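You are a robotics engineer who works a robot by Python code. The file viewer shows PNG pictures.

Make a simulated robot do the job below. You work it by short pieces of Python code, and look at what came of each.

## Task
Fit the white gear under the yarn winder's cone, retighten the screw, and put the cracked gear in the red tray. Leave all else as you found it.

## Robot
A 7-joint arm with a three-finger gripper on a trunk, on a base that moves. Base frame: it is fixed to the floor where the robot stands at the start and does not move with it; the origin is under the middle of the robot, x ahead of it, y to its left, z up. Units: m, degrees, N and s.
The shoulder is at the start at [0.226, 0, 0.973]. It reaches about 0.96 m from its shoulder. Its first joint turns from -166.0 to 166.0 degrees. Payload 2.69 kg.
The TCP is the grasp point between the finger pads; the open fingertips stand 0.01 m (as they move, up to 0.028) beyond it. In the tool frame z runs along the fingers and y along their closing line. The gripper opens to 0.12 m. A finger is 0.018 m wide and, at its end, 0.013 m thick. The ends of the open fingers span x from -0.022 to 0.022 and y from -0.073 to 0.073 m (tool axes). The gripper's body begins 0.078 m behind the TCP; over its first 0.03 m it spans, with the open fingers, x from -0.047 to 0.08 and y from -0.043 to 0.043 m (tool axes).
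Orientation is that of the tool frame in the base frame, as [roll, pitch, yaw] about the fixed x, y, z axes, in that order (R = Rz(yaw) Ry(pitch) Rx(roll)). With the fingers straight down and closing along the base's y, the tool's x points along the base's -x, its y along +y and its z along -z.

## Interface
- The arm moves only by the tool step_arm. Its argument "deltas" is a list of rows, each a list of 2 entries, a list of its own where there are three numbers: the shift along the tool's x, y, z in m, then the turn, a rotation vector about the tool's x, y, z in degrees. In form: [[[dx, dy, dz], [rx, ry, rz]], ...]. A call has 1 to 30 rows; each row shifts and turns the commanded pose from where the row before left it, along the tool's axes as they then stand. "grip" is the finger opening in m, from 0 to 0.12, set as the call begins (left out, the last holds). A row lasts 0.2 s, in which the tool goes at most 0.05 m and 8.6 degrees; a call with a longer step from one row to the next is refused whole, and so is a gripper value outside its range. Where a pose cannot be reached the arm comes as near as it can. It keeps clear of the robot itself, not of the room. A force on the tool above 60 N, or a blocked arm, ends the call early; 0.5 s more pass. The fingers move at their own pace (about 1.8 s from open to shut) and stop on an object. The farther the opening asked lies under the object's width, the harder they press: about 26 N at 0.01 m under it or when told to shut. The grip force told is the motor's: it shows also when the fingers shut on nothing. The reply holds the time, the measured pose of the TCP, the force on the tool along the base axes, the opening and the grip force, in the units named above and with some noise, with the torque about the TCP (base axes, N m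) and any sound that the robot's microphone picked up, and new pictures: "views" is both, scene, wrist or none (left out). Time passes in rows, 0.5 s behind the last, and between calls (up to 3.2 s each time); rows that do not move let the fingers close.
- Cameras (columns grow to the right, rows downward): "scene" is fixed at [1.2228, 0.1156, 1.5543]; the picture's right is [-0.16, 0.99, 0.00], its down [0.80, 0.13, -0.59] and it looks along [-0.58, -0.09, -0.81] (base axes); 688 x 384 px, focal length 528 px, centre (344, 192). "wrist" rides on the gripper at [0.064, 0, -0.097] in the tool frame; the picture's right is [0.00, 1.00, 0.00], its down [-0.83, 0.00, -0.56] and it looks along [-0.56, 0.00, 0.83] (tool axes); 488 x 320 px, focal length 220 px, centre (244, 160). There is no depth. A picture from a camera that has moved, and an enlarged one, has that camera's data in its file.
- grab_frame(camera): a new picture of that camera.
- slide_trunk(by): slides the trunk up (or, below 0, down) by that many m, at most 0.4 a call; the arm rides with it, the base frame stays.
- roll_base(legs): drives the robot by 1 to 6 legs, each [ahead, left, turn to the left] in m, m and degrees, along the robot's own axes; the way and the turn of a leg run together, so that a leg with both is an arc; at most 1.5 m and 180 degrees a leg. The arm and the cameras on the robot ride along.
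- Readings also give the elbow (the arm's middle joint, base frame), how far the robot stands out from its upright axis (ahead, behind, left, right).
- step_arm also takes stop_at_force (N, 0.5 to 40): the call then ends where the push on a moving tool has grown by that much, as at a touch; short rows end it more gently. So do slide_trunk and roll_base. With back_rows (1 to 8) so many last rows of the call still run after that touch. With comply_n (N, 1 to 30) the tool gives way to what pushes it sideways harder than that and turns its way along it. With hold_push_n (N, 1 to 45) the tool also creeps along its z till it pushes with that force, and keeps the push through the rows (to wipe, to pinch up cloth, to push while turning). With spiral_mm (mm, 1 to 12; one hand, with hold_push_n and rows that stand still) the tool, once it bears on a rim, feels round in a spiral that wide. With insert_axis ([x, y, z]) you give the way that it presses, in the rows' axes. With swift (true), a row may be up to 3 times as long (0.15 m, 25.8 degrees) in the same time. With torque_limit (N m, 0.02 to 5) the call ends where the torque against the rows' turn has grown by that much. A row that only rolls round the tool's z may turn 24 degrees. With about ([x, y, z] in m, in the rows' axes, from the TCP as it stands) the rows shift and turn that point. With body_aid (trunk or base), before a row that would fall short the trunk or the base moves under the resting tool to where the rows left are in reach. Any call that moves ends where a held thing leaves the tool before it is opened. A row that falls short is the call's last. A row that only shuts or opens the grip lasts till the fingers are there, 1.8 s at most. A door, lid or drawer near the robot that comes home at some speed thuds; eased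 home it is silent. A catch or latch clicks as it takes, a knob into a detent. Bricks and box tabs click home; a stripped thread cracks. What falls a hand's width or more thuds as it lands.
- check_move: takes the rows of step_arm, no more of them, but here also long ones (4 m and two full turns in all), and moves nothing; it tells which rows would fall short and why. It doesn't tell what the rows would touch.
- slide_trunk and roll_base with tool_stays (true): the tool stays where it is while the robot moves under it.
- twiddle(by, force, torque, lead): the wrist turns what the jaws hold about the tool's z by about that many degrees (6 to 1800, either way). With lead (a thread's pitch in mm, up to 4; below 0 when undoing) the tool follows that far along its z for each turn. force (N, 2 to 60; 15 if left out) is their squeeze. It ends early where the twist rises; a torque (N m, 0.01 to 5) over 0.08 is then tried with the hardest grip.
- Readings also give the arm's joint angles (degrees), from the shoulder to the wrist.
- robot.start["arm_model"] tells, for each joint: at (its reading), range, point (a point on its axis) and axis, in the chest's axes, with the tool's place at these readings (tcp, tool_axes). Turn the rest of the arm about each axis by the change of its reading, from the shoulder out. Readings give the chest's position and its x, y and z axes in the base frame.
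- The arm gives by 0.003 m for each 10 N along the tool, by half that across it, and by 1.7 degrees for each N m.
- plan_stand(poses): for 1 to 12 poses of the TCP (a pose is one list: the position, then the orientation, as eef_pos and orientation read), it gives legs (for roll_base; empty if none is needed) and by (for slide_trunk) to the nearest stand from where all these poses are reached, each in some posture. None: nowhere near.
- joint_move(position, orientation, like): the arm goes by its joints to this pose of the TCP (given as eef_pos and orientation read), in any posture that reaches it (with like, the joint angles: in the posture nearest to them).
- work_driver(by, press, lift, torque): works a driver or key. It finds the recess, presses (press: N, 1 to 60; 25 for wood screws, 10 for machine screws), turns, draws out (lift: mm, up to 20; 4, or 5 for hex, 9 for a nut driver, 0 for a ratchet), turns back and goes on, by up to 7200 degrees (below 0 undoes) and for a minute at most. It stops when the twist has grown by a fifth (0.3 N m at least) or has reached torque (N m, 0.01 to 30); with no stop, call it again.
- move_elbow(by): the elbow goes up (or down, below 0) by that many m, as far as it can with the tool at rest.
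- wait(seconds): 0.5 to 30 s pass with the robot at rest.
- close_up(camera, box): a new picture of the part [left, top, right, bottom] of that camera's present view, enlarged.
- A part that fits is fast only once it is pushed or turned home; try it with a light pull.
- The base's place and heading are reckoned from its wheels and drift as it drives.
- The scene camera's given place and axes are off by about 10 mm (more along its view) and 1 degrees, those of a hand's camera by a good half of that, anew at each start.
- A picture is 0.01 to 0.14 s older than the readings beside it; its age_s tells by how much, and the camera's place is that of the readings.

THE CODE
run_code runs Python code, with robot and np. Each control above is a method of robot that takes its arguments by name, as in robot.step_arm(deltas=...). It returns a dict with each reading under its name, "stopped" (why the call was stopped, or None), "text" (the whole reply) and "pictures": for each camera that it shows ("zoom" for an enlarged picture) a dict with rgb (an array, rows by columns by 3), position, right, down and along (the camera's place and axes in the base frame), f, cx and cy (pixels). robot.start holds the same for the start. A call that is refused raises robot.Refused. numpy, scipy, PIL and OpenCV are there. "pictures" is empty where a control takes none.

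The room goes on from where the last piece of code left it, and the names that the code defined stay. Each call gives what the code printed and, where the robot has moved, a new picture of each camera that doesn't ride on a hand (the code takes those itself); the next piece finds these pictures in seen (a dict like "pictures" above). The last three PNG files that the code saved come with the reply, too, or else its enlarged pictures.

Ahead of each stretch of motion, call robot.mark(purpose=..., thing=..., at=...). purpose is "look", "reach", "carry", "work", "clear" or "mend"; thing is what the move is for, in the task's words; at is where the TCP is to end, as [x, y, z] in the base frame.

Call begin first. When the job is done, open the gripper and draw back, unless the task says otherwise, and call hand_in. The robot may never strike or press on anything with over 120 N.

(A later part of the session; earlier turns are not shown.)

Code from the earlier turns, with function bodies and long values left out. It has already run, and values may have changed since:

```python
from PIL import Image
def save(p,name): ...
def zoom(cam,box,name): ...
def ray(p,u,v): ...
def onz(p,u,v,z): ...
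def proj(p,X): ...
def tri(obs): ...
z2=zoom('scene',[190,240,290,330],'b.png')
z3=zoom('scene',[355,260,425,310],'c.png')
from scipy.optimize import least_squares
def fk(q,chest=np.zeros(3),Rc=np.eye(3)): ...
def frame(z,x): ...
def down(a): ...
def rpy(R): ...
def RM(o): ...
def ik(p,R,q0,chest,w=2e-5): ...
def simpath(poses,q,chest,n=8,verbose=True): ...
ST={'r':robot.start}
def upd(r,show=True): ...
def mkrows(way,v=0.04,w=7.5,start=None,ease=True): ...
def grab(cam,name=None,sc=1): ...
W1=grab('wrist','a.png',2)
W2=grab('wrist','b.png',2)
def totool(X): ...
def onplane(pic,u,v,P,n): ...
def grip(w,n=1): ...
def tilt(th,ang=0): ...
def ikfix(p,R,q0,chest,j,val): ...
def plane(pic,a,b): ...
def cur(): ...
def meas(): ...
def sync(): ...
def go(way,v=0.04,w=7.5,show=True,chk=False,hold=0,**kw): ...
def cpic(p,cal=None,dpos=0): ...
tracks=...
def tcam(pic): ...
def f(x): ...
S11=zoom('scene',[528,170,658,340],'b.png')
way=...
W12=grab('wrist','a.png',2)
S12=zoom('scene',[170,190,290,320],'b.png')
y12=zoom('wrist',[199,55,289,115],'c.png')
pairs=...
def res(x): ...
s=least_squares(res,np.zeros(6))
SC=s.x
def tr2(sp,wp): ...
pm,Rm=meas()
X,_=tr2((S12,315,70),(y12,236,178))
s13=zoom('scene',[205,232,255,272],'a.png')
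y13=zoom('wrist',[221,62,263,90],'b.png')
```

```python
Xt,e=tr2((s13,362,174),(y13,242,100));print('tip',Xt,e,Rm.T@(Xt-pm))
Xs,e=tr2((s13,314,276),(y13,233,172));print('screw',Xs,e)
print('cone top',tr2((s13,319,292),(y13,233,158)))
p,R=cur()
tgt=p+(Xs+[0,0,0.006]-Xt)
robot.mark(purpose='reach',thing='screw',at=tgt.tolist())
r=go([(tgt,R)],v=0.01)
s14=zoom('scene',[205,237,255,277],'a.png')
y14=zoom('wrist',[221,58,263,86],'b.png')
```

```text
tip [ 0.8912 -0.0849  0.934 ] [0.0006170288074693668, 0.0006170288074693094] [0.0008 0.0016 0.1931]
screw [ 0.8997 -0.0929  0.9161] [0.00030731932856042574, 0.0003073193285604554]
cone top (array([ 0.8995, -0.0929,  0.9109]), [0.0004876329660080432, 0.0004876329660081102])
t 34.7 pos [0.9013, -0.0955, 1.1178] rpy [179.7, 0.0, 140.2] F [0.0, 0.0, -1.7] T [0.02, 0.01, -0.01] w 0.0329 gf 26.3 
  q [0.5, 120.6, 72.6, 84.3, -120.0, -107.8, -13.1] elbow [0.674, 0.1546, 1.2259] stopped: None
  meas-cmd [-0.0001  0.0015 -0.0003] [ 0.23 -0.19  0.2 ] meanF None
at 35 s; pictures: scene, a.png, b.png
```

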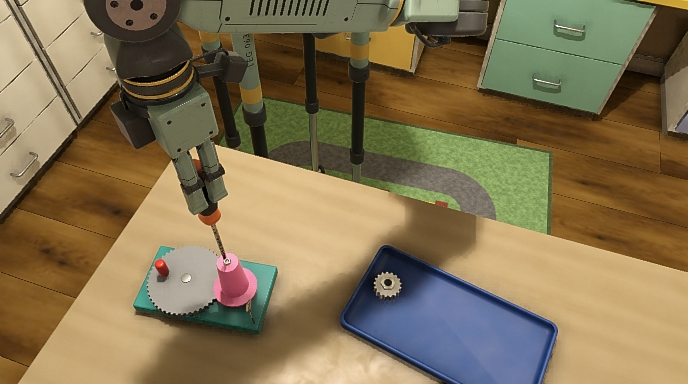

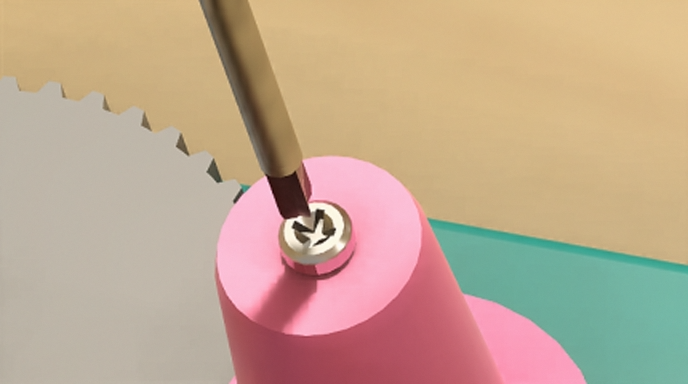

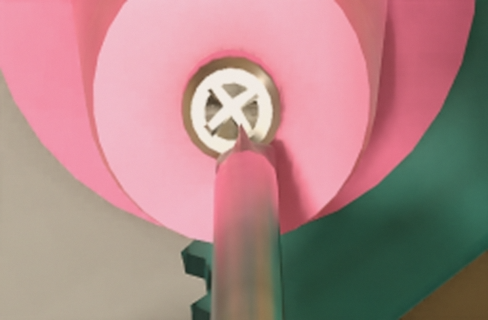

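```python
pm,Rm=meas()
Xt,e=tr2((s14,294,213),(y14,242,146));print('tip',Xt,e,Rm.T@(Xt-pm))
Xs,e=tr2((s14,314,228),(y14,232,108));print('screw',Xs,e, 'diff',Xs-Xt)
# offset from the shaft's line alone (independent of where the tip is read)
n1,d1=plane(cpic(s14,SC),(219,0),(294,213));n2,d2=plane(cpic(y14),(248,319),(243,146))
print('off-line',n1@Xs-d1,n1,n2@Xs-d2,n2,'dir',np.cross(n1,n2)/np.linalg.norm(np.cross(n1,n2)))
print(np.linalg.solve(np.array([n1[:2],n2[:2]]),[n1@onz(cpic(s14,SC),314,228,Xs[2])-d1,n2@onz(cpic(y14),232,108,Xs[2])-d2]))
```

```text
tip [ 0.9024 -0.093   0.9255] [0.0007375105300411547, 0.0007375105300409894] [0.0007 0.0016 0.1923]
screw [ 0.9002 -0.0923  0.9171] [0.0005611880703868726, 0.0005611880703869641] diff [-0.0023  0.0007 -0.0083]
off-line -0.002502357532800037 [ 0.5529 -0.8332 -0.0035] -0.001392875198635568 [0.6177 0.7864 0.0021] dir [ 0.001  -0.0035  1.    ]
[-0.0026  0.0007]
at 35 s; pictures: none, as the robot has not moved
```

```python
p,R=cur();tgt=p+[-0.0024,0.0007,-0.0025]
robot.mark(purpose='reach',thing='screw',at=tgt.tolist())
r=go([(tgt,R)],v=0.01)
SCREWP,SCREWR=cur()
s15=zoom('scene',[205,237,255,277],'c.png')
robot.mark(purpose='work',thing='screw',at=(tgt-[0,0,0.008]).tolist())
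r=upd(robot.work_driver(by=-180,press=12,lift=4));print(r['text']);sync()
s16=zoom('scene',[205,237,255,277],'a.png')
y16=zoom('wrist',[199,45,289,105],'b.png')
```

```text
t 35.2 pos [0.8995, -0.0955, 1.1157] rpy [179.7, 0.0, 140.2] F [-0.4, 0.2, -2.6] T [0.0, 0.02, 0.01] w 0.0329 gf 26.2 
  q [0.2, 120.4, 72.5, 85.1, -120.0, -107.5, -13.5] elbow [0.6739, 0.158, 1.2274] stopped: None
  meas-cmd [0.0005 0.0008 0.0001] [ 0.23 -0.19  0.2 ] meanF None
t 66.3 pos [0.8963, -0.0926, 1.1086] rpy [-179.9, 1.2, 73.9] F [-0.1, -0.7, -0.6] T [-0.02, -0.02, -0.01] w 0.0329 gf 25.7 
  q [-0.4, 117.8, 70.6, 86.2, -119.2, -108.3, 51.8] elbow [0.6752, 0.1648, 1.2119] stopped: None
t: 66.3
eef_pos: [0.8963, -0.0926, 1.1086]
orientation: [-179.9, 1.2, 73.9]
wrist_force: [-0.1, -0.7, -0.6]
ft_torque: [-0.02, -0.02, -0.01]
gripper_width: 0.0329
grasp_force: 25.7
joint angles: [-0.4, 117.8, 70.6, 86.2, -119.2, -108.3, 51.8]
elbow: [0.6752, 0.1648, 1.2119]
trunk travel left (down, up): [-0.61, 0.003]
robot x, y, heading: [0.254, -0.1702, 41.4]
stands out: [0.619, 0.306, 0.306, 0.418]
chest position: [0.3459, -0.0857, 1.0335]
chest axes: [[0.7496, 0.6619, -0.0001], [-0.6619, 0.7496, 0.0], [0.0001, 0.0, 1.0]]
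turned: -178.0
at 66 s; pictures: scene, c.png, a.png, b.png
```

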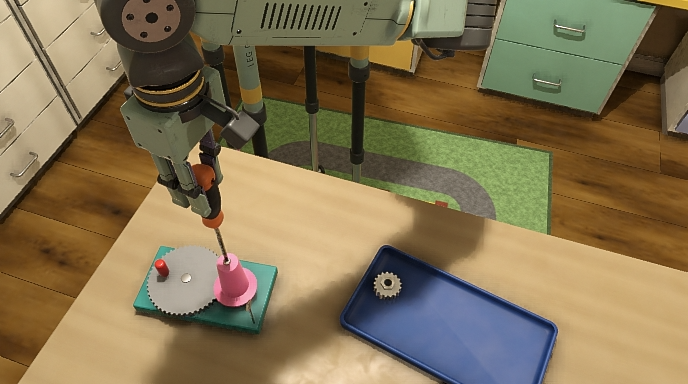

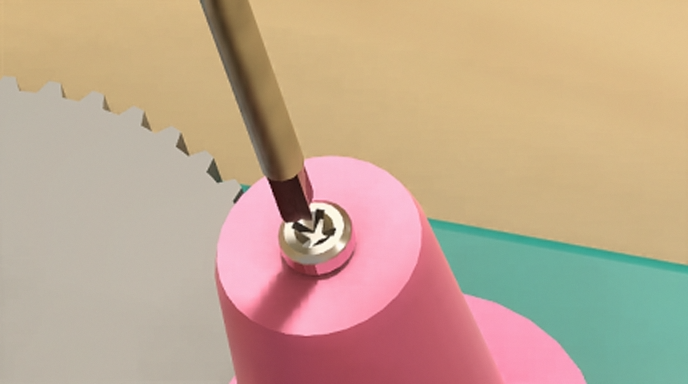

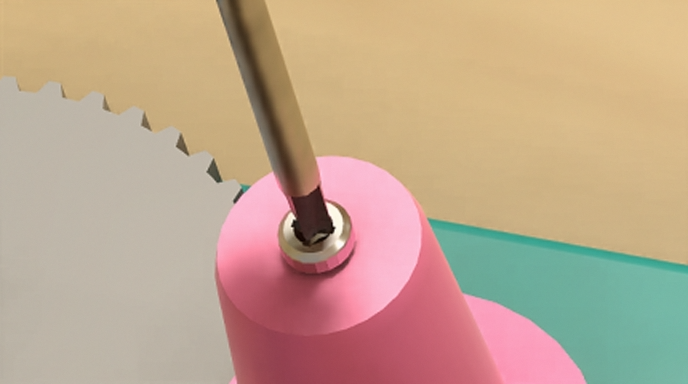

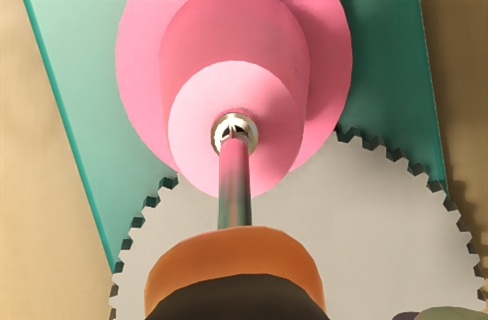

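```python
robot.mark(purpose='work',thing='screw',at=cur()[0].tolist())
r=upd(robot.work_driver(by=-1440,press=10,lift=4));print(r['text'].split('chest axes')[1]);sync()
s17=zoom('scene',[205,237,255,277],'a.png')
y17=zoom('wrist',[199,45,289,105],'b.png')
```

```text
t 112.4 pos [0.8979, -0.0913, 1.1157] rpy [-179.8, 1.2, -114.0] F [-0.1, 0.4, -1.5] T [0.01, -0.03, 0.01] w 0.0329 gf 25.4 
  q [-1.9, 124.6, 76.0, 86.2, -123.4, -104.0, -117.3] elbow [0.6575, 0.159, 1.2423] stopped: None
: [[0.7496, 0.6618, 0.0], [-0.6618, 0.7496, 0.0001], [0.0001, -0.0001, 1.0]]
turned: -1011.0
at 112 s; pictures: scene, a.png, b.png
```

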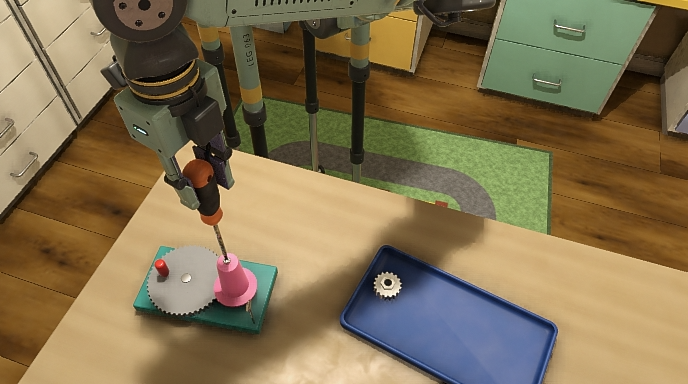

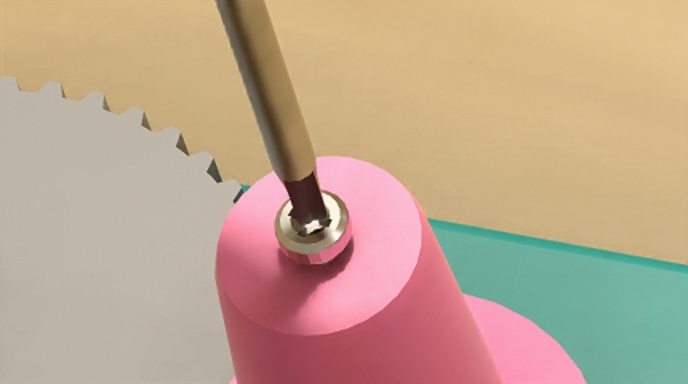

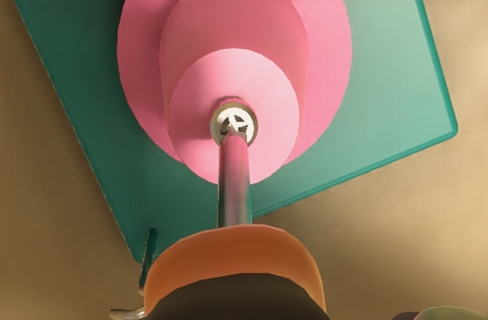

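```python
print('px per mm',proj(cpic(s17,SC),Xs+[0,0,0.001])-proj(cpic(s17,SC),Xs))
robot.mark(purpose='work',thing='screw',at=cur()[0].tolist())
r=upd(robot.work_driver(by=-1440,press=10,lift=4));print(r['text'].split('chest axes')[1]);print([l for l in r['text'].split('\n') if 'sound' in l]);sync()
s18=zoom('scene',[205,237,255,277],'a.png')
y18=zoom('wrist',[199,45,289,105],'b.png')
```

```text
px per mm [-1.1168 -3.3031]
t 163.9 pos [0.8957, -0.0911, 1.1165] rpy [-179.8, 1.7, -133.4] F [-0.6, 0.8, -1.3] T [0.03, 0.02, 0.01] w 0.0329 gf 26.1 
  q [-2.3, 124.6, 75.5, 86.7, -123.1, -103.7, -98.0] elbow [0.6536, 0.1579, 1.2455] stopped: None
: [[0.7496, 0.6618, -0.0001], [-0.6618, 0.7496, 0.0001], [0.0001, 0.0, 1.0]]
turned: -913.0
[]
at 164 s; pictures: scene, a.png, b.png
```

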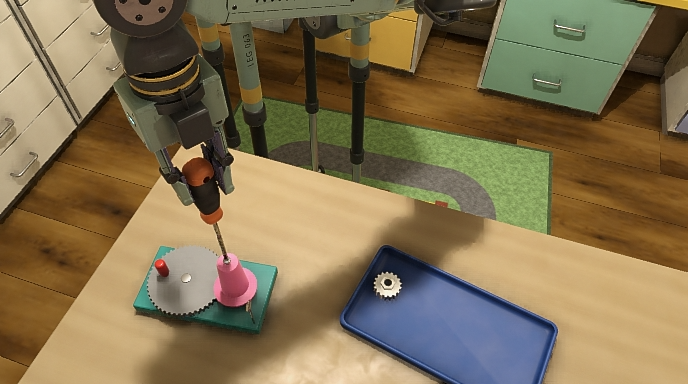

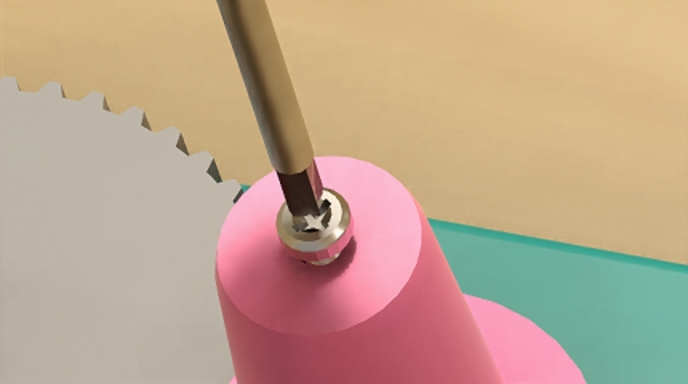

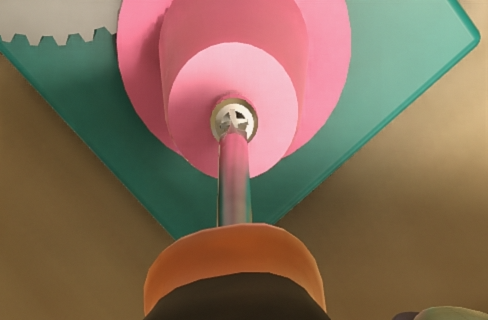

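```python
import cv2
def strip(pics,box,name,sc=3):
    ims=[]
    for p_ in pics:
        a=np.asarray(p_['rgb']).astype(np.uint8)[box[1]:box[3],box[0]:box[2]]
        a=cv2.resize(a,None,fx=sc,fy=sc,interpolation=cv2.INTER_CUBIC).copy()
        ims.append(a)
    Image.fromarray(np.hstack(ims)).save(name)
strip([s15,s16,s17,s18],(265,170,370,290),'a.png')
for p_ in (s15,s16,s17,s18):
    a=np.asarray(p_['rgb']).astype(float)[170:290,265:370]
    m=(a[...,0]-a[...,1]<45)&(a[...,2]<a[...,1]+2)
    rows=np.where(m[:,45:60].sum(1)>7)[0];cols=np.where(m[42:80].sum(0)>4)[0]
    print(rows.max()+170,cols.min()+265,cols.max()+265)
yy=zoom('wrist',[227,57,257,77],'b.png')
```

```text
262 280 349
261 279 349
251 275 346
264 277 348
at 164 s; pictures: a.png, b.png
```

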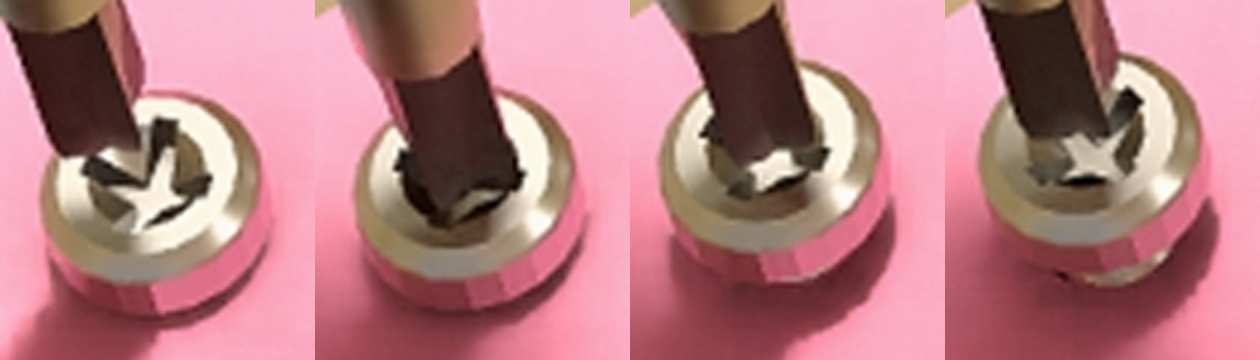

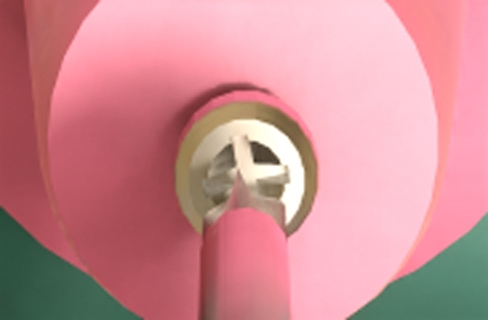

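```python
a=np.asarray(s17['rgb']).astype(float);b=np.asarray(s18['rgb']).astype(float)
Image.fromarray(np.clip(128+3*(b-a),0,255).astype(np.uint8)[130:360,180:460]).resize((840,690),Image.BICUBIC).save('a.png')
strip([y16,y17,y18],(160,30,310,210),'b.png')
s19=zoom('scene',[217,254,239,268],'c.png')
```

```text
at 164 s; pictures: a.png, b.png, c.png
```

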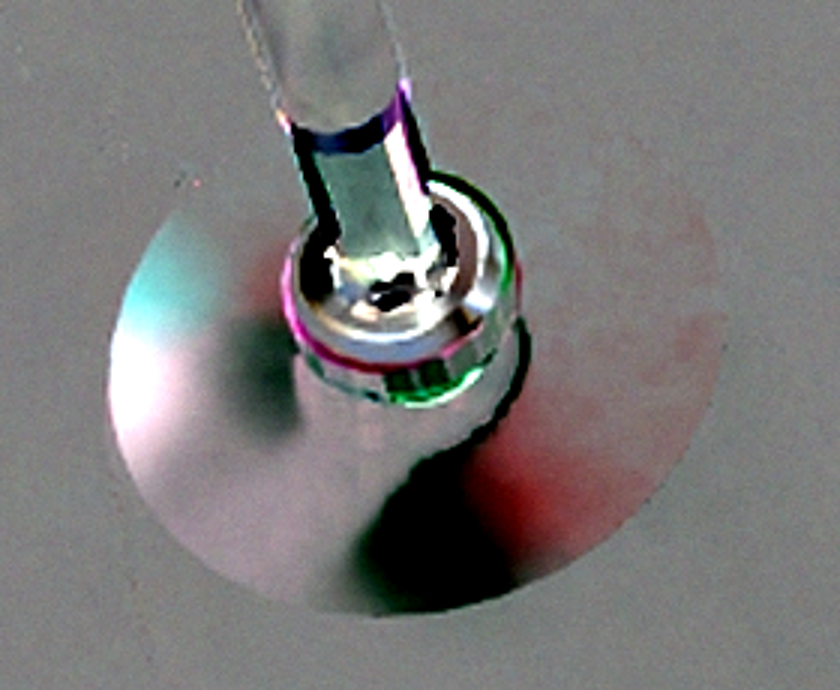

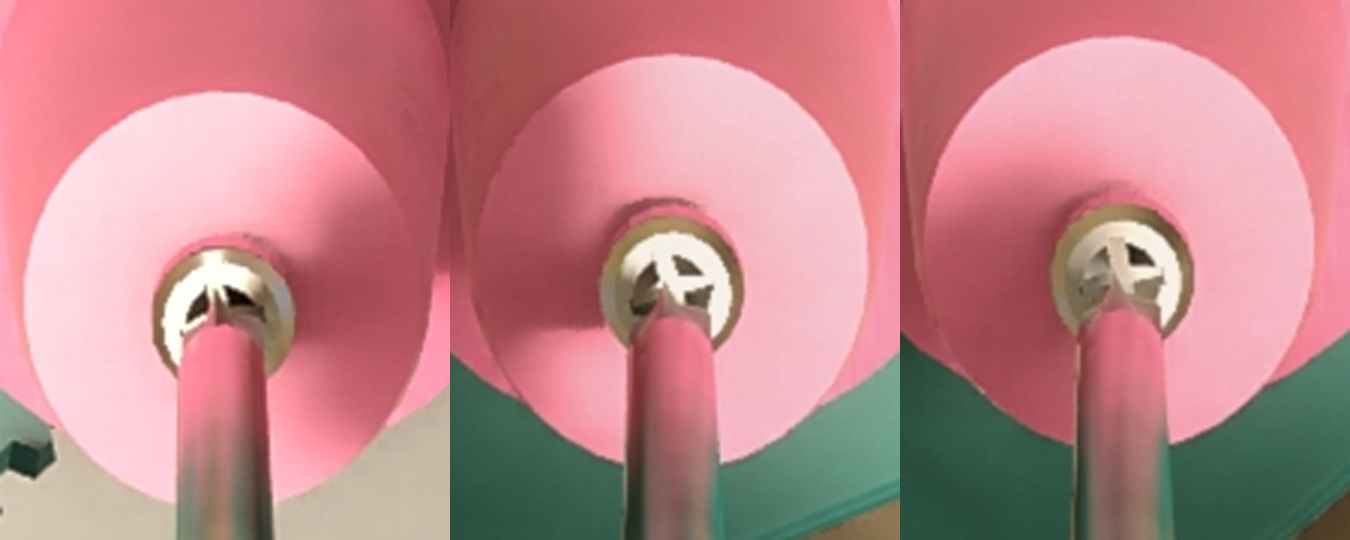

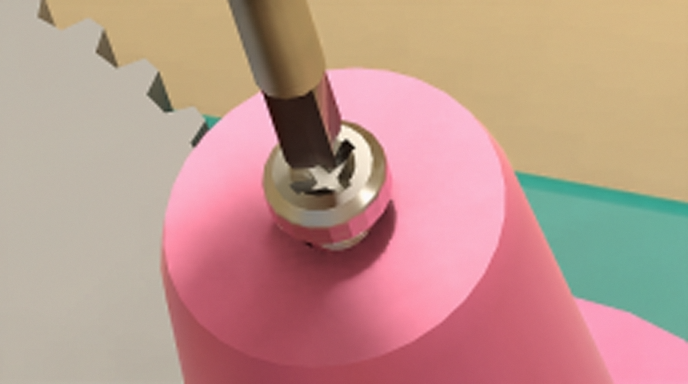

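```python
p,R=cur()
way=[(p+[0,0,0.022],R),([0.82,0.08,1.14],tilt(88,25)),([0.74,0.28,1.10],tilt(76,8)),([0.69,0.41,0.99],tilt(42,0)),([0.668,0.455,0.875],tilt(6)),([0.670,0.4573,0.829],tilt(3))]
go(way,chk=True)
robot.mark(purpose='carry',thing='screwdriver',at=[0.670,0.4573,0.819])
rows=mkrows(way);print(np.array(rows[:4]).round(4))
```

```text
25 every row is in reach
[[[-0.0004 -0.     -0.013 ]
  [ 0.      0.      0.    ]]

 [[-0.0016  0.0033 -0.0094]
  [ 0.0502 -0.026   2.1677]]

 [[-0.0085  0.023  -0.0004]
  [ 0.098  -0.0508  4.2356]]

 [[-0.0112  0.039  -0.0001]
  [ 0.098  -0.0508  4.2356]]]
at 164 s; pictures: scene
```

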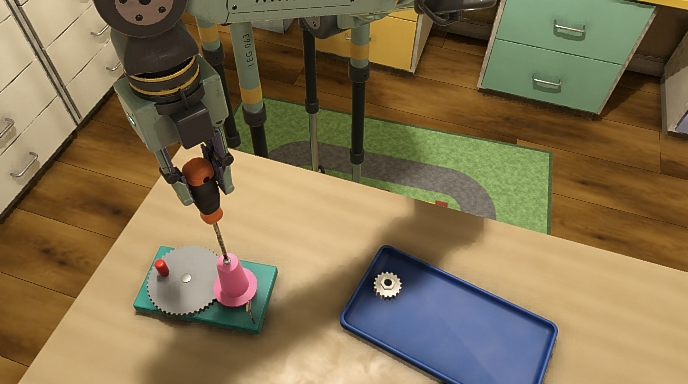

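```python
r=go(way)
W13=grab('wrist','a.png',2)
s20=zoom('scene',[205,237,255,277],'b.png')
S13=zoom('scene',[528,170,658,340],'c.png')
```

```text
t 169.3 pos [0.6735, 0.4569, 0.8259] rpy [178.0, 86.8, 177.9] F [-0.2, 0.1, 0.3] T [0.02, 0.07, -0.02] w 0.0329 gf 25.7 
  q [-91.7, 28.4, 58.9, 100.2, -103.6, -69.8, 63.9] elbow [0.3164, 0.1404, 0.7238] stopped: None
  meas-cmd [ 0.0035 -0.0004 -0.0031] [ 0.11  0.2  -0.1 ] meanF None
at 169 s; pictures: scene, a.png, b.png, c.png
```

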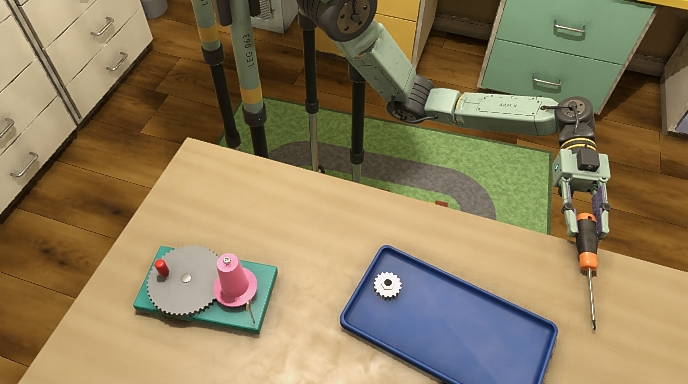

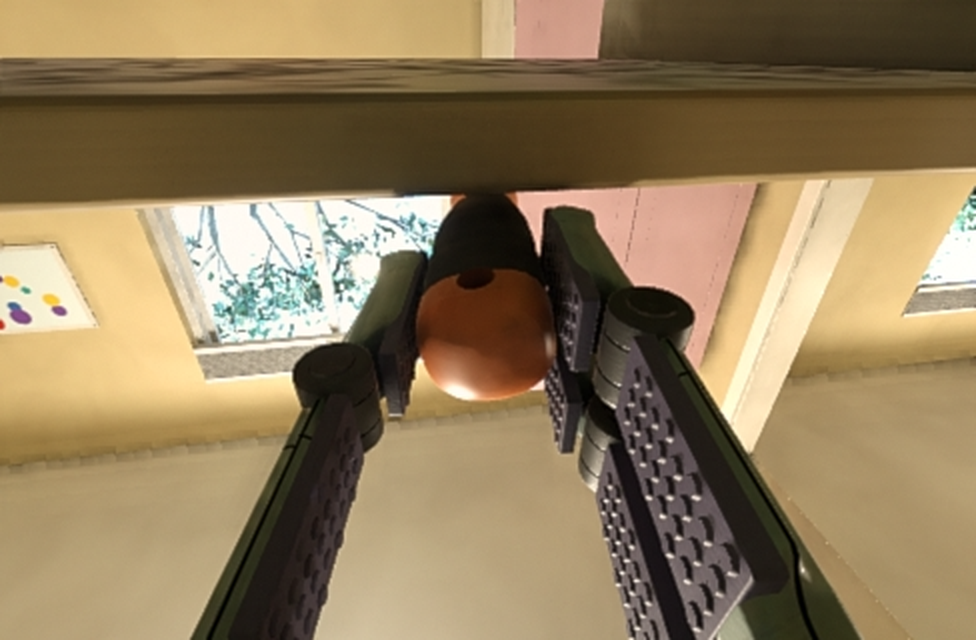

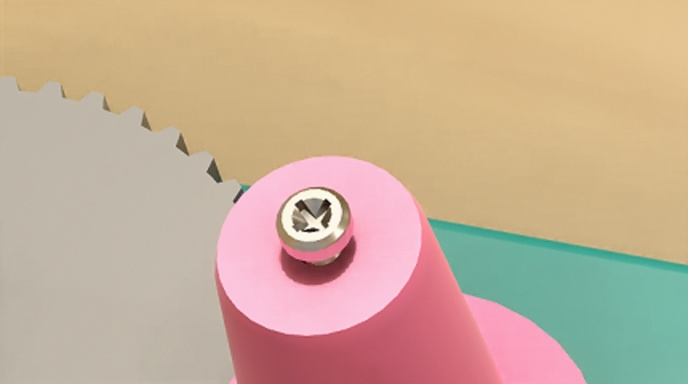

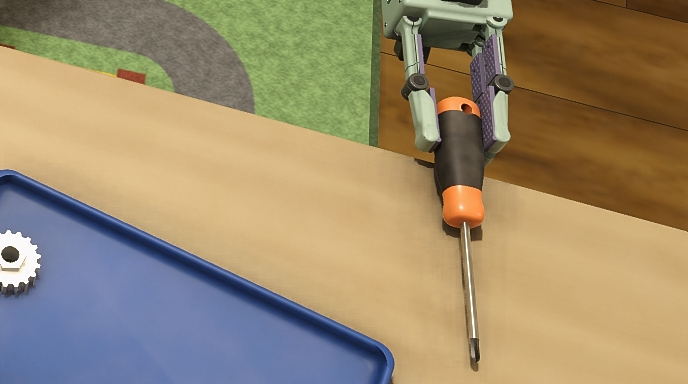

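```python
ST['p']=np.array([0.6725,0.457,0.827])
r=go([([0.6715,0.457,0.8175],tilt(3))],v=0.003,stop_at_force=2.5)
robot.mark(purpose='clear',thing='screwdriver',at=[0.6715,0.457,0.819])
r=grip(0.046,2)
W14=grab('wrist','a.png',2)
S14=zoom('scene',[528,170,658,340],'b.png')
c=cpic(z2,SC)
print('flange',[onz(c,u,v,0.8335) for u,v in [(232,205),(417,195),(315,283)]])
print('cone base',[onz(c,u,v,0.8335) for u,v in [(265,205),(382,188),(315,244)]])
print('cone top',[onz(c,u,v,0.911) for u,v in [(245,100),(336,92),(285,136)]])
print('guide top',tr2((z2,384,260),(y12,457,138)),'hook end',tr2((z2,375,301),(y12,463,148)))
print('gear',[onz(cpic(z3,SC),u,v,0.820) for u,v in [(220,178),(431,181),(322,92),(330,283)]],'hole',[onz(cpic(z3,SC),u,v,0.826) for u,v in [(297,173),(360,173)]],'hex',[onz(cpic(z3,SC),u,v,0.826) for u,v in [(272,176),(384,175),(300,219),(358,219)]])
```

```text
t 170.9 pos [0.6716, 0.457, 0.8181] rpy [178.3, 87.0, 178.2] F [0.1, 0.3, 0.5] T [0.0, -0.05, 0.01] w 0.0329 gf 26.1 
  q [-92.1, 27.4, 59.0, 99.8, -103.3, -70.5, 64.8] elbow [0.3182, 0.1318, 0.7202] stopped: stopped in row 5: the force on the tool changed by as much as was asked; the commanded pose now lies on the row's line, as far along as the tool got
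t 171.9 pos [0.671, 0.4578, 0.8203] rpy [178.3, 87.0, 178.2] F [0.0, 0.3, 0.5] T [-0.01, 0.01, -0.01] w 0.0456 gf 0.0 
  q [-92.0, 27.6, 58.9, 99.6, -103.4, -70.5, 64.8] elbow [0.3169, 0.132, 0.7202] stopped: None
flange [array([ 0.9076, -0.1256,  0.8335]), array([ 0.8922, -0.0613,  0.8335]), array([ 0.9313, -0.0877,  0.8335])]
cone base [array([ 0.9055, -0.114 ,  0.8335]), array([ 0.8917, -0.0745,  0.8335]), array([ 0.917 , -0.0919,  0.8335])]
cone top [array([ 0.9037, -0.1076,  0.911 ]), array([ 0.8956, -0.0787,  0.911 ]), array([ 0.9143, -0.0906,  0.911 ])]
guide top (array([ 0.9457, -0.0511,  0.8974]), [0.0010452457216537968, 0.0010452457216538228]) hook end (array([ 0.954 , -0.0526,  0.8833]), [6.768414765379924e-08, 6.768414771936576e-08])
gear [array([0.8497, 0.1154, 0.82  ]), array([0.8428, 0.1583, 0.82  ]), array([0.8265, 0.1337, 0.82  ]), array([0.869 , 0.1405, 0.82  ])] hole [array([0.8489, 0.1308, 0.826 ]), array([0.8466, 0.1435, 0.826 ])] hex [array([0.8505, 0.1258, 0.826 ]), array([0.8462, 0.1484, 0.826 ]), array([0.859 , 0.1327, 0.826 ]), array([0.8569, 0.1443, 0.826 ])]
at 172 s; pictures: scene, a.png, b.png
```

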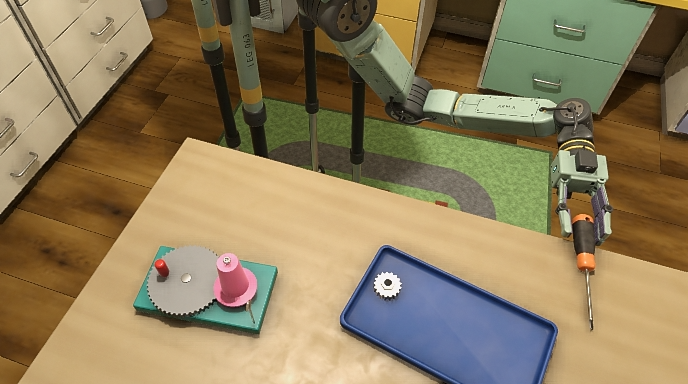

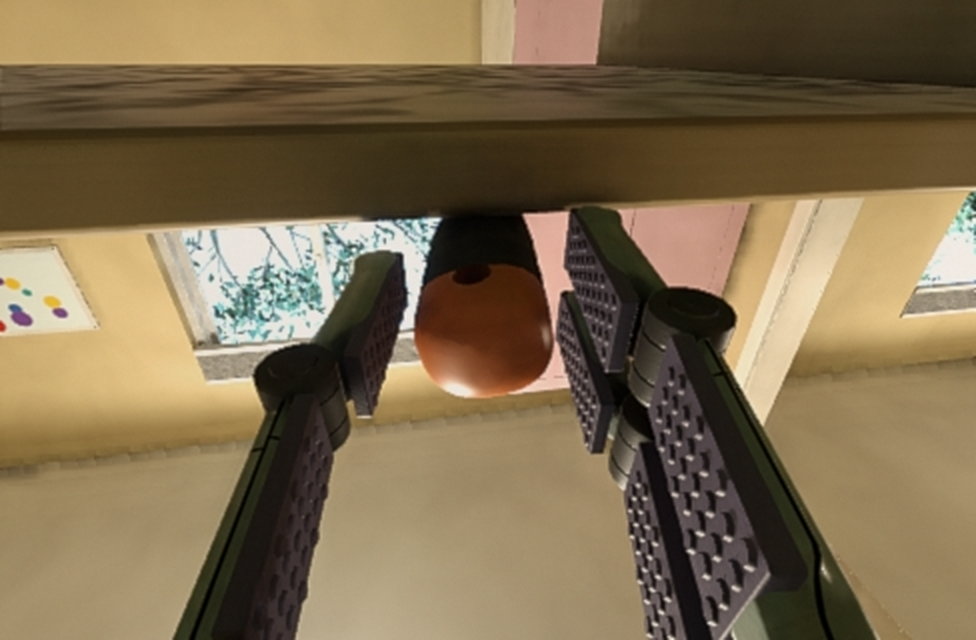

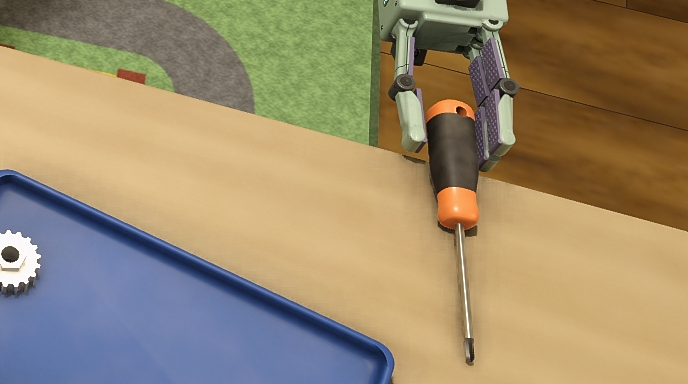

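```python
ST['p']=np.array([0.6713,0.4574,0.8192]);ST['R']=tilt(3)
POST=np.array([0.8998,-0.0927])
way=[([0.650,0.456,0.865],tilt(8)),([0.69,0.39,0.96],tilt(45,5)),([0.77,0.20,1.0],tilt(80,22)),([0.87,-0.03,0.99],tilt(90,40)),([POST[0],POST[1],0.955],down(225))]
go(way,chk=True)
robot.mark(purpose='reach',thing='cone',at=[POST[0],POST[1],0.903])
r=go(way,grip=0.055)
W15=grab('wrist','a.png',2)
y15=zoom('wrist',[184,70,304,160],'b.png')
S15=zoom('scene',[160,200,300,340],'c.png')
```

```text
22 every row is in reach
t 176.9 pos [0.8978, -0.0935, 0.9563] rpy [-179.9, -0.2, -135.4] F [-0.2, -0.7, -0.2] T [-0.01, 0.02, 0.0] w 0.0548 gf 0.1 
  q [-4.1, 110.6, 82.9, 102.1, -111.7, -92.1, -103.0] elbow [0.6821, 0.1975, 1.1657] stopped: None
  meas-cmd [-0.002  -0.0008  0.0013] [-0.21  0.07 -0.4 ] meanF None
at 177 s; pictures: scene, a.png, b.png, c.png
```

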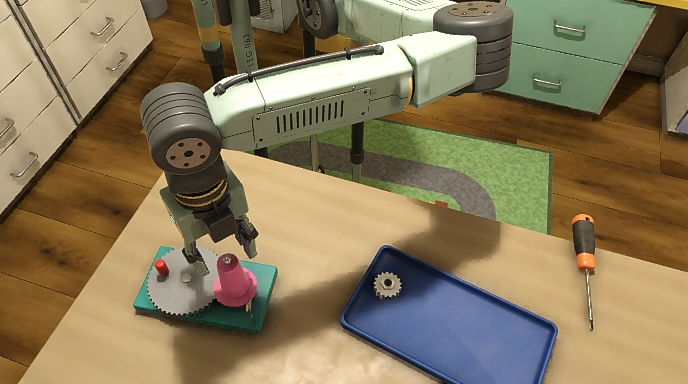

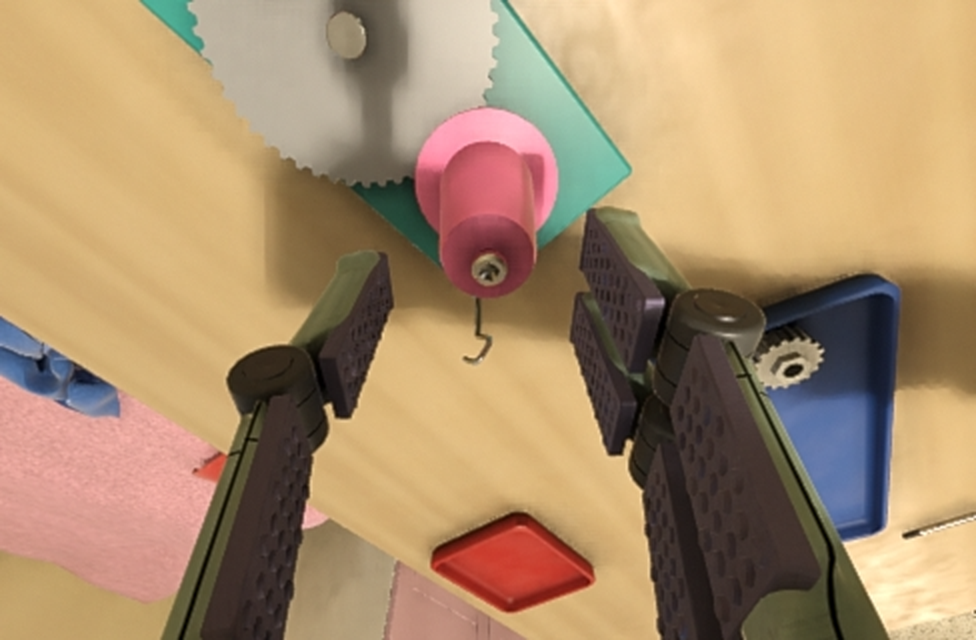

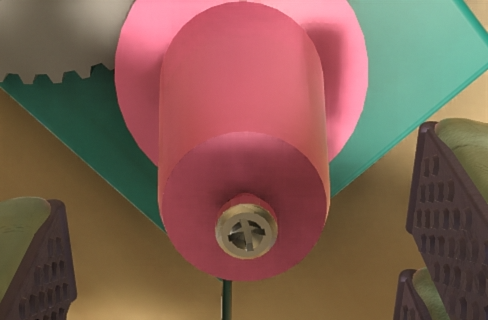

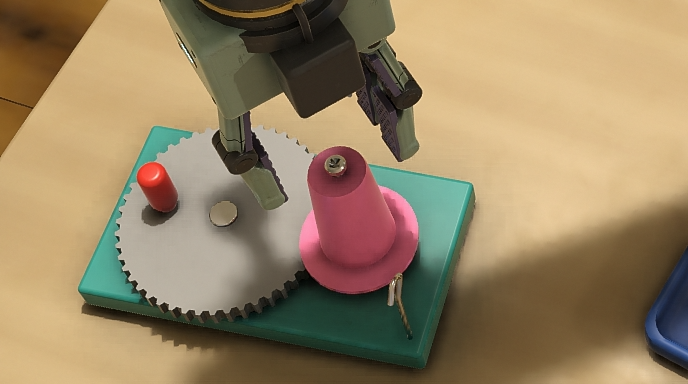

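```python
def circ(cam,pts,z):
    P=np.array([onz(cam,u,v,z)[:2] for u,v in pts])
    A=np.c_[2*P,np.ones(len(P))];s=np.linalg.lstsq(A,(P**2).sum(1),rcond=None)[0]
    return s[:2],float(np.sqrt(s[2]+s[:2]@s[:2]))
ct=[(159,200),(330,200),(244,131),(244,281)]
fl=[(415/2,178/2),(558/2,178/2),(486/2,108/2),(440/2,234/2),(536/2,231/2)]
for zz in (0.040,0.045,0.05): print(zz,circ(tcam(y15),ct,zz),circ(tcam(W15),fl,zz+0.075),circ(cpic(y15),ct,0.956-zz))
print('earlier top',circ(cpic(y13),[(103,165),(364,160),(233,22),(160,270),(305,270)],0.911))
print(tr2((s20,314,216),(y15,246,233)))
print('hub',tr2((S12,214,259),(W15,346/2,35/2)),'white',tr2((z3,328,173),(W15,794/2,370/2)))
print('red',[onz(cpic(W15),u/2,v/2,0.817) for u,v in [(432,562),(520,521),(595,574),(510,612)]])
```

```text
0.04 (array([-0.0006,  0.0012]), 0.015226672657152442) (array([-0.0011,  0.0012]), 0.03293117732999198) (array([ 0.8975, -0.0914]), 0.015231850275574632)
0.045 (array([-0.0031,  0.0013]), 0.015820917038976902) (array([-0.0027,  0.0012]), 0.03374181911982544) (array([ 0.8992, -0.0896]), 0.015824966206741807)
0.05 (array([-0.0056,  0.0013]), 0.016415161420801287) (array([-0.0043,  0.0012]), 0.03455246090965892) (array([ 0.901 , -0.0878]), 0.01641808213786893)
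earlier top (array([ 0.8997, -0.0926]), 0.0152295900963853)
(array([ 0.8995, -0.0911,  0.9213]), [0.001383173729232879, 0.0013831737292329253])
hub (array([ 0.8969, -0.1736,  0.8309]), [0.0007760418250897979, 0.0007760418250898143]) white (array([0.8464, 0.1376, 0.8269]), [0.0017639614910767193, 0.0017639614910768273])
red [array([1.2084, 0.1411, 0.817 ]), array([1.0982, 0.1511, 0.817 ]), array([1.1096, 0.278 , 0.817 ]), array([1.2305, 0.2778, 0.817 ])]
at 177 s; pictures: none, as the robot has not moved
```

```python
ST['p']=np.array([0.8985,-0.0935,0.9558])
p,R=cur();t=p+R@np.array([-0.0016,0.0012,0]);t[2]=0.905;print(t)
r=go([(t,R)],grip=0.046,v=0.025)
yb=zoom('wrist',[184,120,304,220],'c.png')
r=grip(0.028,3);print(r.get('mean force'))
CONEP,CONER=cur()
W16=grab('wrist','a.png',2)
y16=zoom('wrist',[184,120,304,220],'b.png')
```

```text
[ 0.8988 -0.0915  0.905 ]
t 178.1 pos [0.8988, -0.0895, 0.9051] rpy [-179.9, -0.2, -135.4] F [0.6, 0.2, 0.0] T [0.01, 0.0, 0.02] w 0.0457 gf 0.1 
  q [-4.4, 107.4, 87.4, 105.0, -107.5, -87.9, -103.9] elbow [0.6875, 0.2007, 1.1437] stopped: None
  meas-cmd [0.     0.002  0.0001] [-0.21  0.07 -0.4 ] meanF None
t 179.3 pos [0.8989, -0.0894, 0.9051] rpy [-179.9, -0.2, -135.4] F [1.1, 0.7, 0.5] T [-0.01, 0.03, 0.01] w 0.0368 gf 21.3 
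  q [-4.4, 107.4, 87.3, 105.0, -107.5, -87.9, -103.9] elbow [0.6837, 0.2024, 1.1438] stopped: None
[0.22, -0.08, -0.05]
at 179 s; pictures: scene, c.png, a.png, b.png
```

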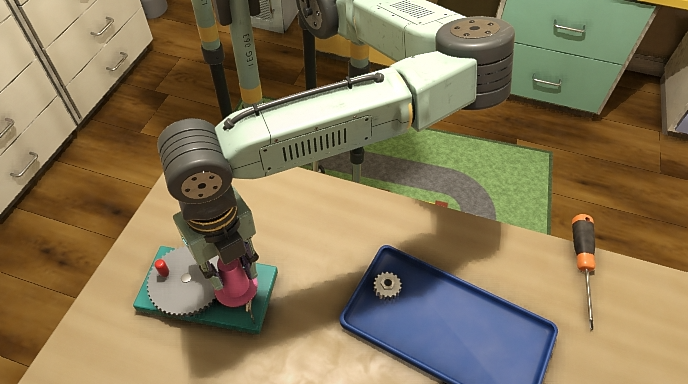

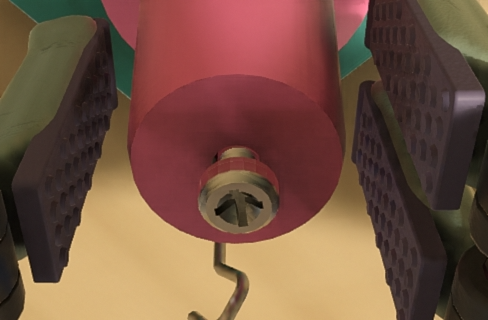

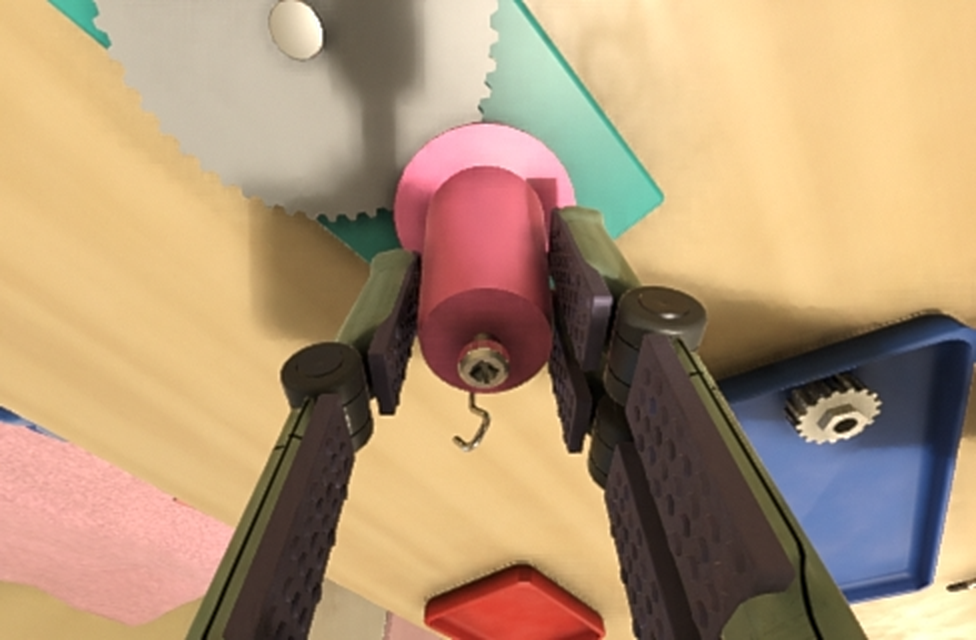

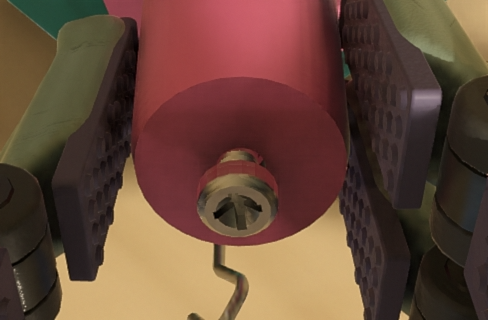

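```python
p,R=cur()
robot.mark(purpose='carry',thing='cone',at=[0.765,-0.04,0.872])
r=go([(p+[0,0,0.02],R)],v=0.005,stop_at_force=3.5,hold=2)
W17=grab('wrist','a.png',2)
y17=zoom('wrist',[184,120,304,220],'b.png')
S17=zoom('scene',[130,220,300,340],'c.png')
```

```text
t 181.1 pos [0.9002, -0.0908, 0.9244] rpy [-180.0, -0.1, -135.4] F [0.0, 2.8, -1.2] T [0.06, 0.02, 0.0] w 0.0368 gf 20.8 
  q [-4.1, 108.4, 85.6, 103.8, -108.9, -89.7, -103.7] elbow [0.6833, 0.1979, 1.1496] stopped: None
  meas-cmd [ 0.0014  0.0007 -0.0006] [-0.07  0.07 -0.4 ] meanF [-0.35, 2.8, -1.28]
at 181 s; pictures: scene, a.png, b.png, c.png
```

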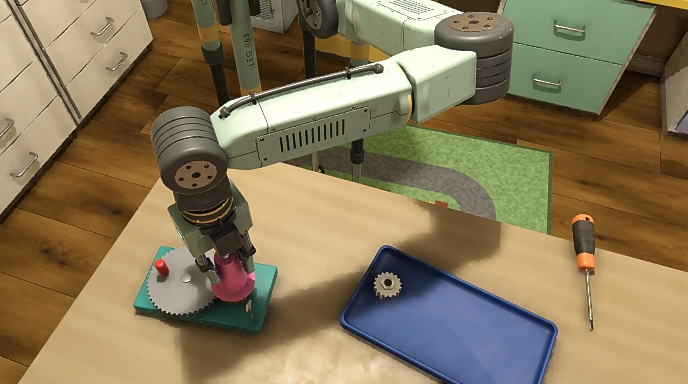

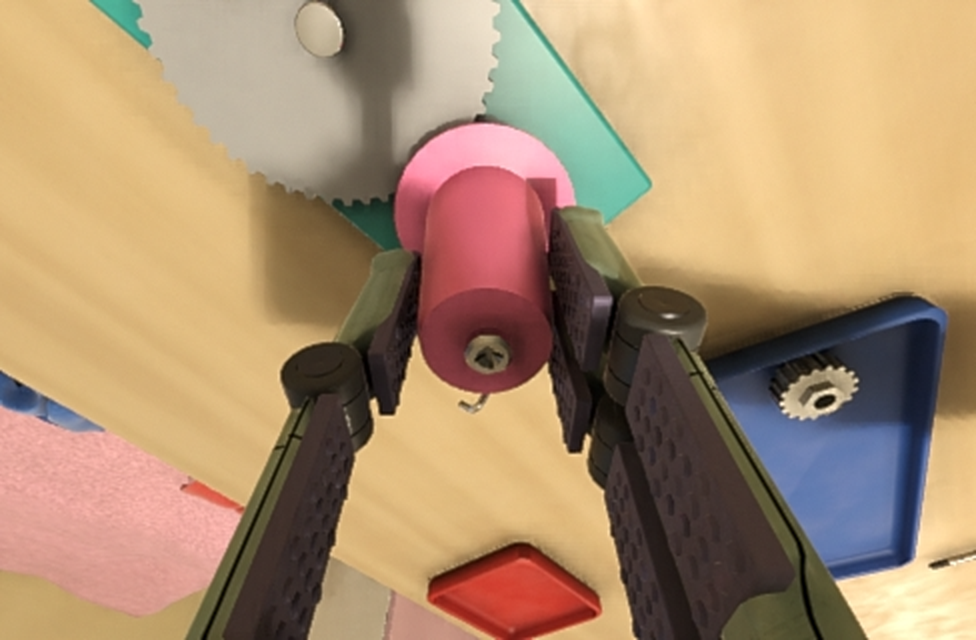

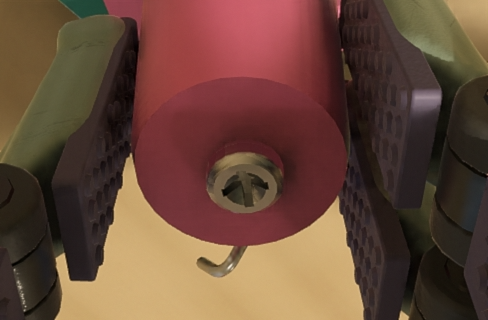

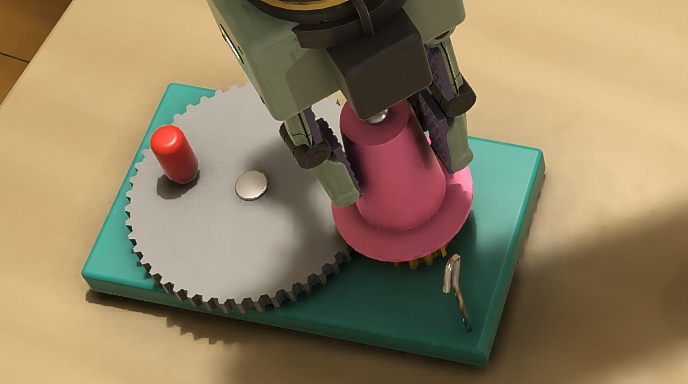

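```python
p,R=cur();PARK=np.array([0.765,-0.04])
r=go([(p+[0,0.0005,0.015],R),(p+[0,0.0008,0.075],R)],v=0.014)
W18=grab('wrist','a.png',2)
S18=zoom('scene',[190,230,290,330],'b.png')
```

```text
t 183.0 pos [0.8998, -0.0921, 0.999] rpy [-179.9, -0.2, -135.4] F [-0.2, -0.4, -0.3] T [0.01, 0.0, 0.03] w 0.0368 gf 20.6 
  q [-3.2, 110.6, 77.4, 98.6, -112.5, -98.4, -102.7] elbow [0.6852, 0.1908, 1.1664] stopped: None
  meas-cmd [ 0.001  -0.0014 -0.001 ] [-0.21  0.07 -0.4 ] meanF None
at 183 s; pictures: scene, a.png, b.png
```

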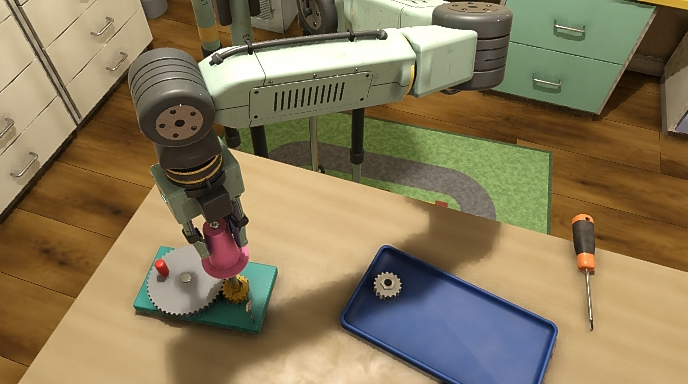

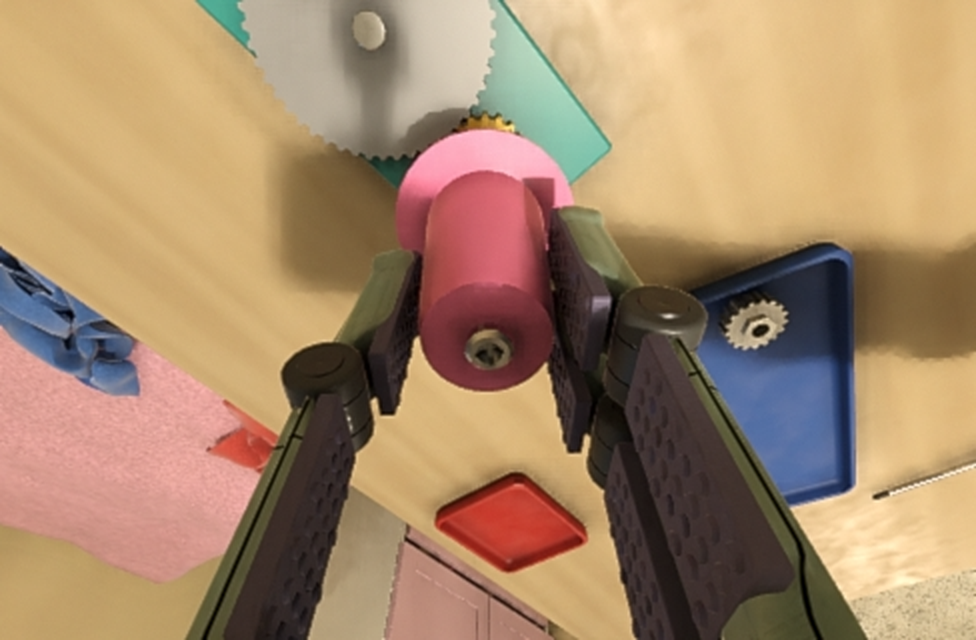

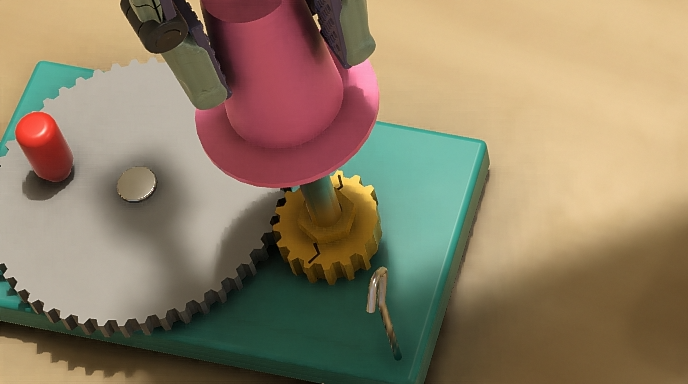

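```python
p,R=cur()
r=go([([0.85,-0.072,1.0],R),([0.78,-0.046,0.95],R),([PARK[0],PARK[1],0.885],R)],v=0.03)
r=go([([PARK[0],PARK[1],0.866],R)],v=0.004,stop_at_force=4)
W19=grab('wrist','a.png',2)
S19=zoom('scene',[205,252,275,312],'b.png')
```

```text
t 185.3 pos [0.7651, -0.04, 0.8845] rpy [-179.9, -0.2, -135.4] F [0.4, 0.0, -1.1] T [0.01, -0.01, 0.0] w 0.0368 gf 20.4 
  q [-23.3, 102.3, 80.0, 132.3, -105.8, -88.9, -113.2] elbow [0.6037, 0.2815, 1.1145] stopped: None
  meas-cmd [ 0.0001  0.     -0.0005] [-0.21  0.07 -0.4 ] meanF None
t 187.2 pos [0.7662, -0.0404, 0.8688] rpy [-179.9, -0.2, -135.4] F [0.4, 0.5, 0.7] T [0.0, 0.0, 0.02] w 0.0368 gf 20.5 
  q [-23.3, 101.2, 82.1, 132.9, -103.6, -88.0, -113.4] elbow [0.6033, 0.2847, 1.1075] stopped: stopped in row 7: the force on the tool changed by as much as was asked; the commanded pose now lies on the row's line, as far along as the tool got
at 187 s; pictures: scene, a.png, b.png
```

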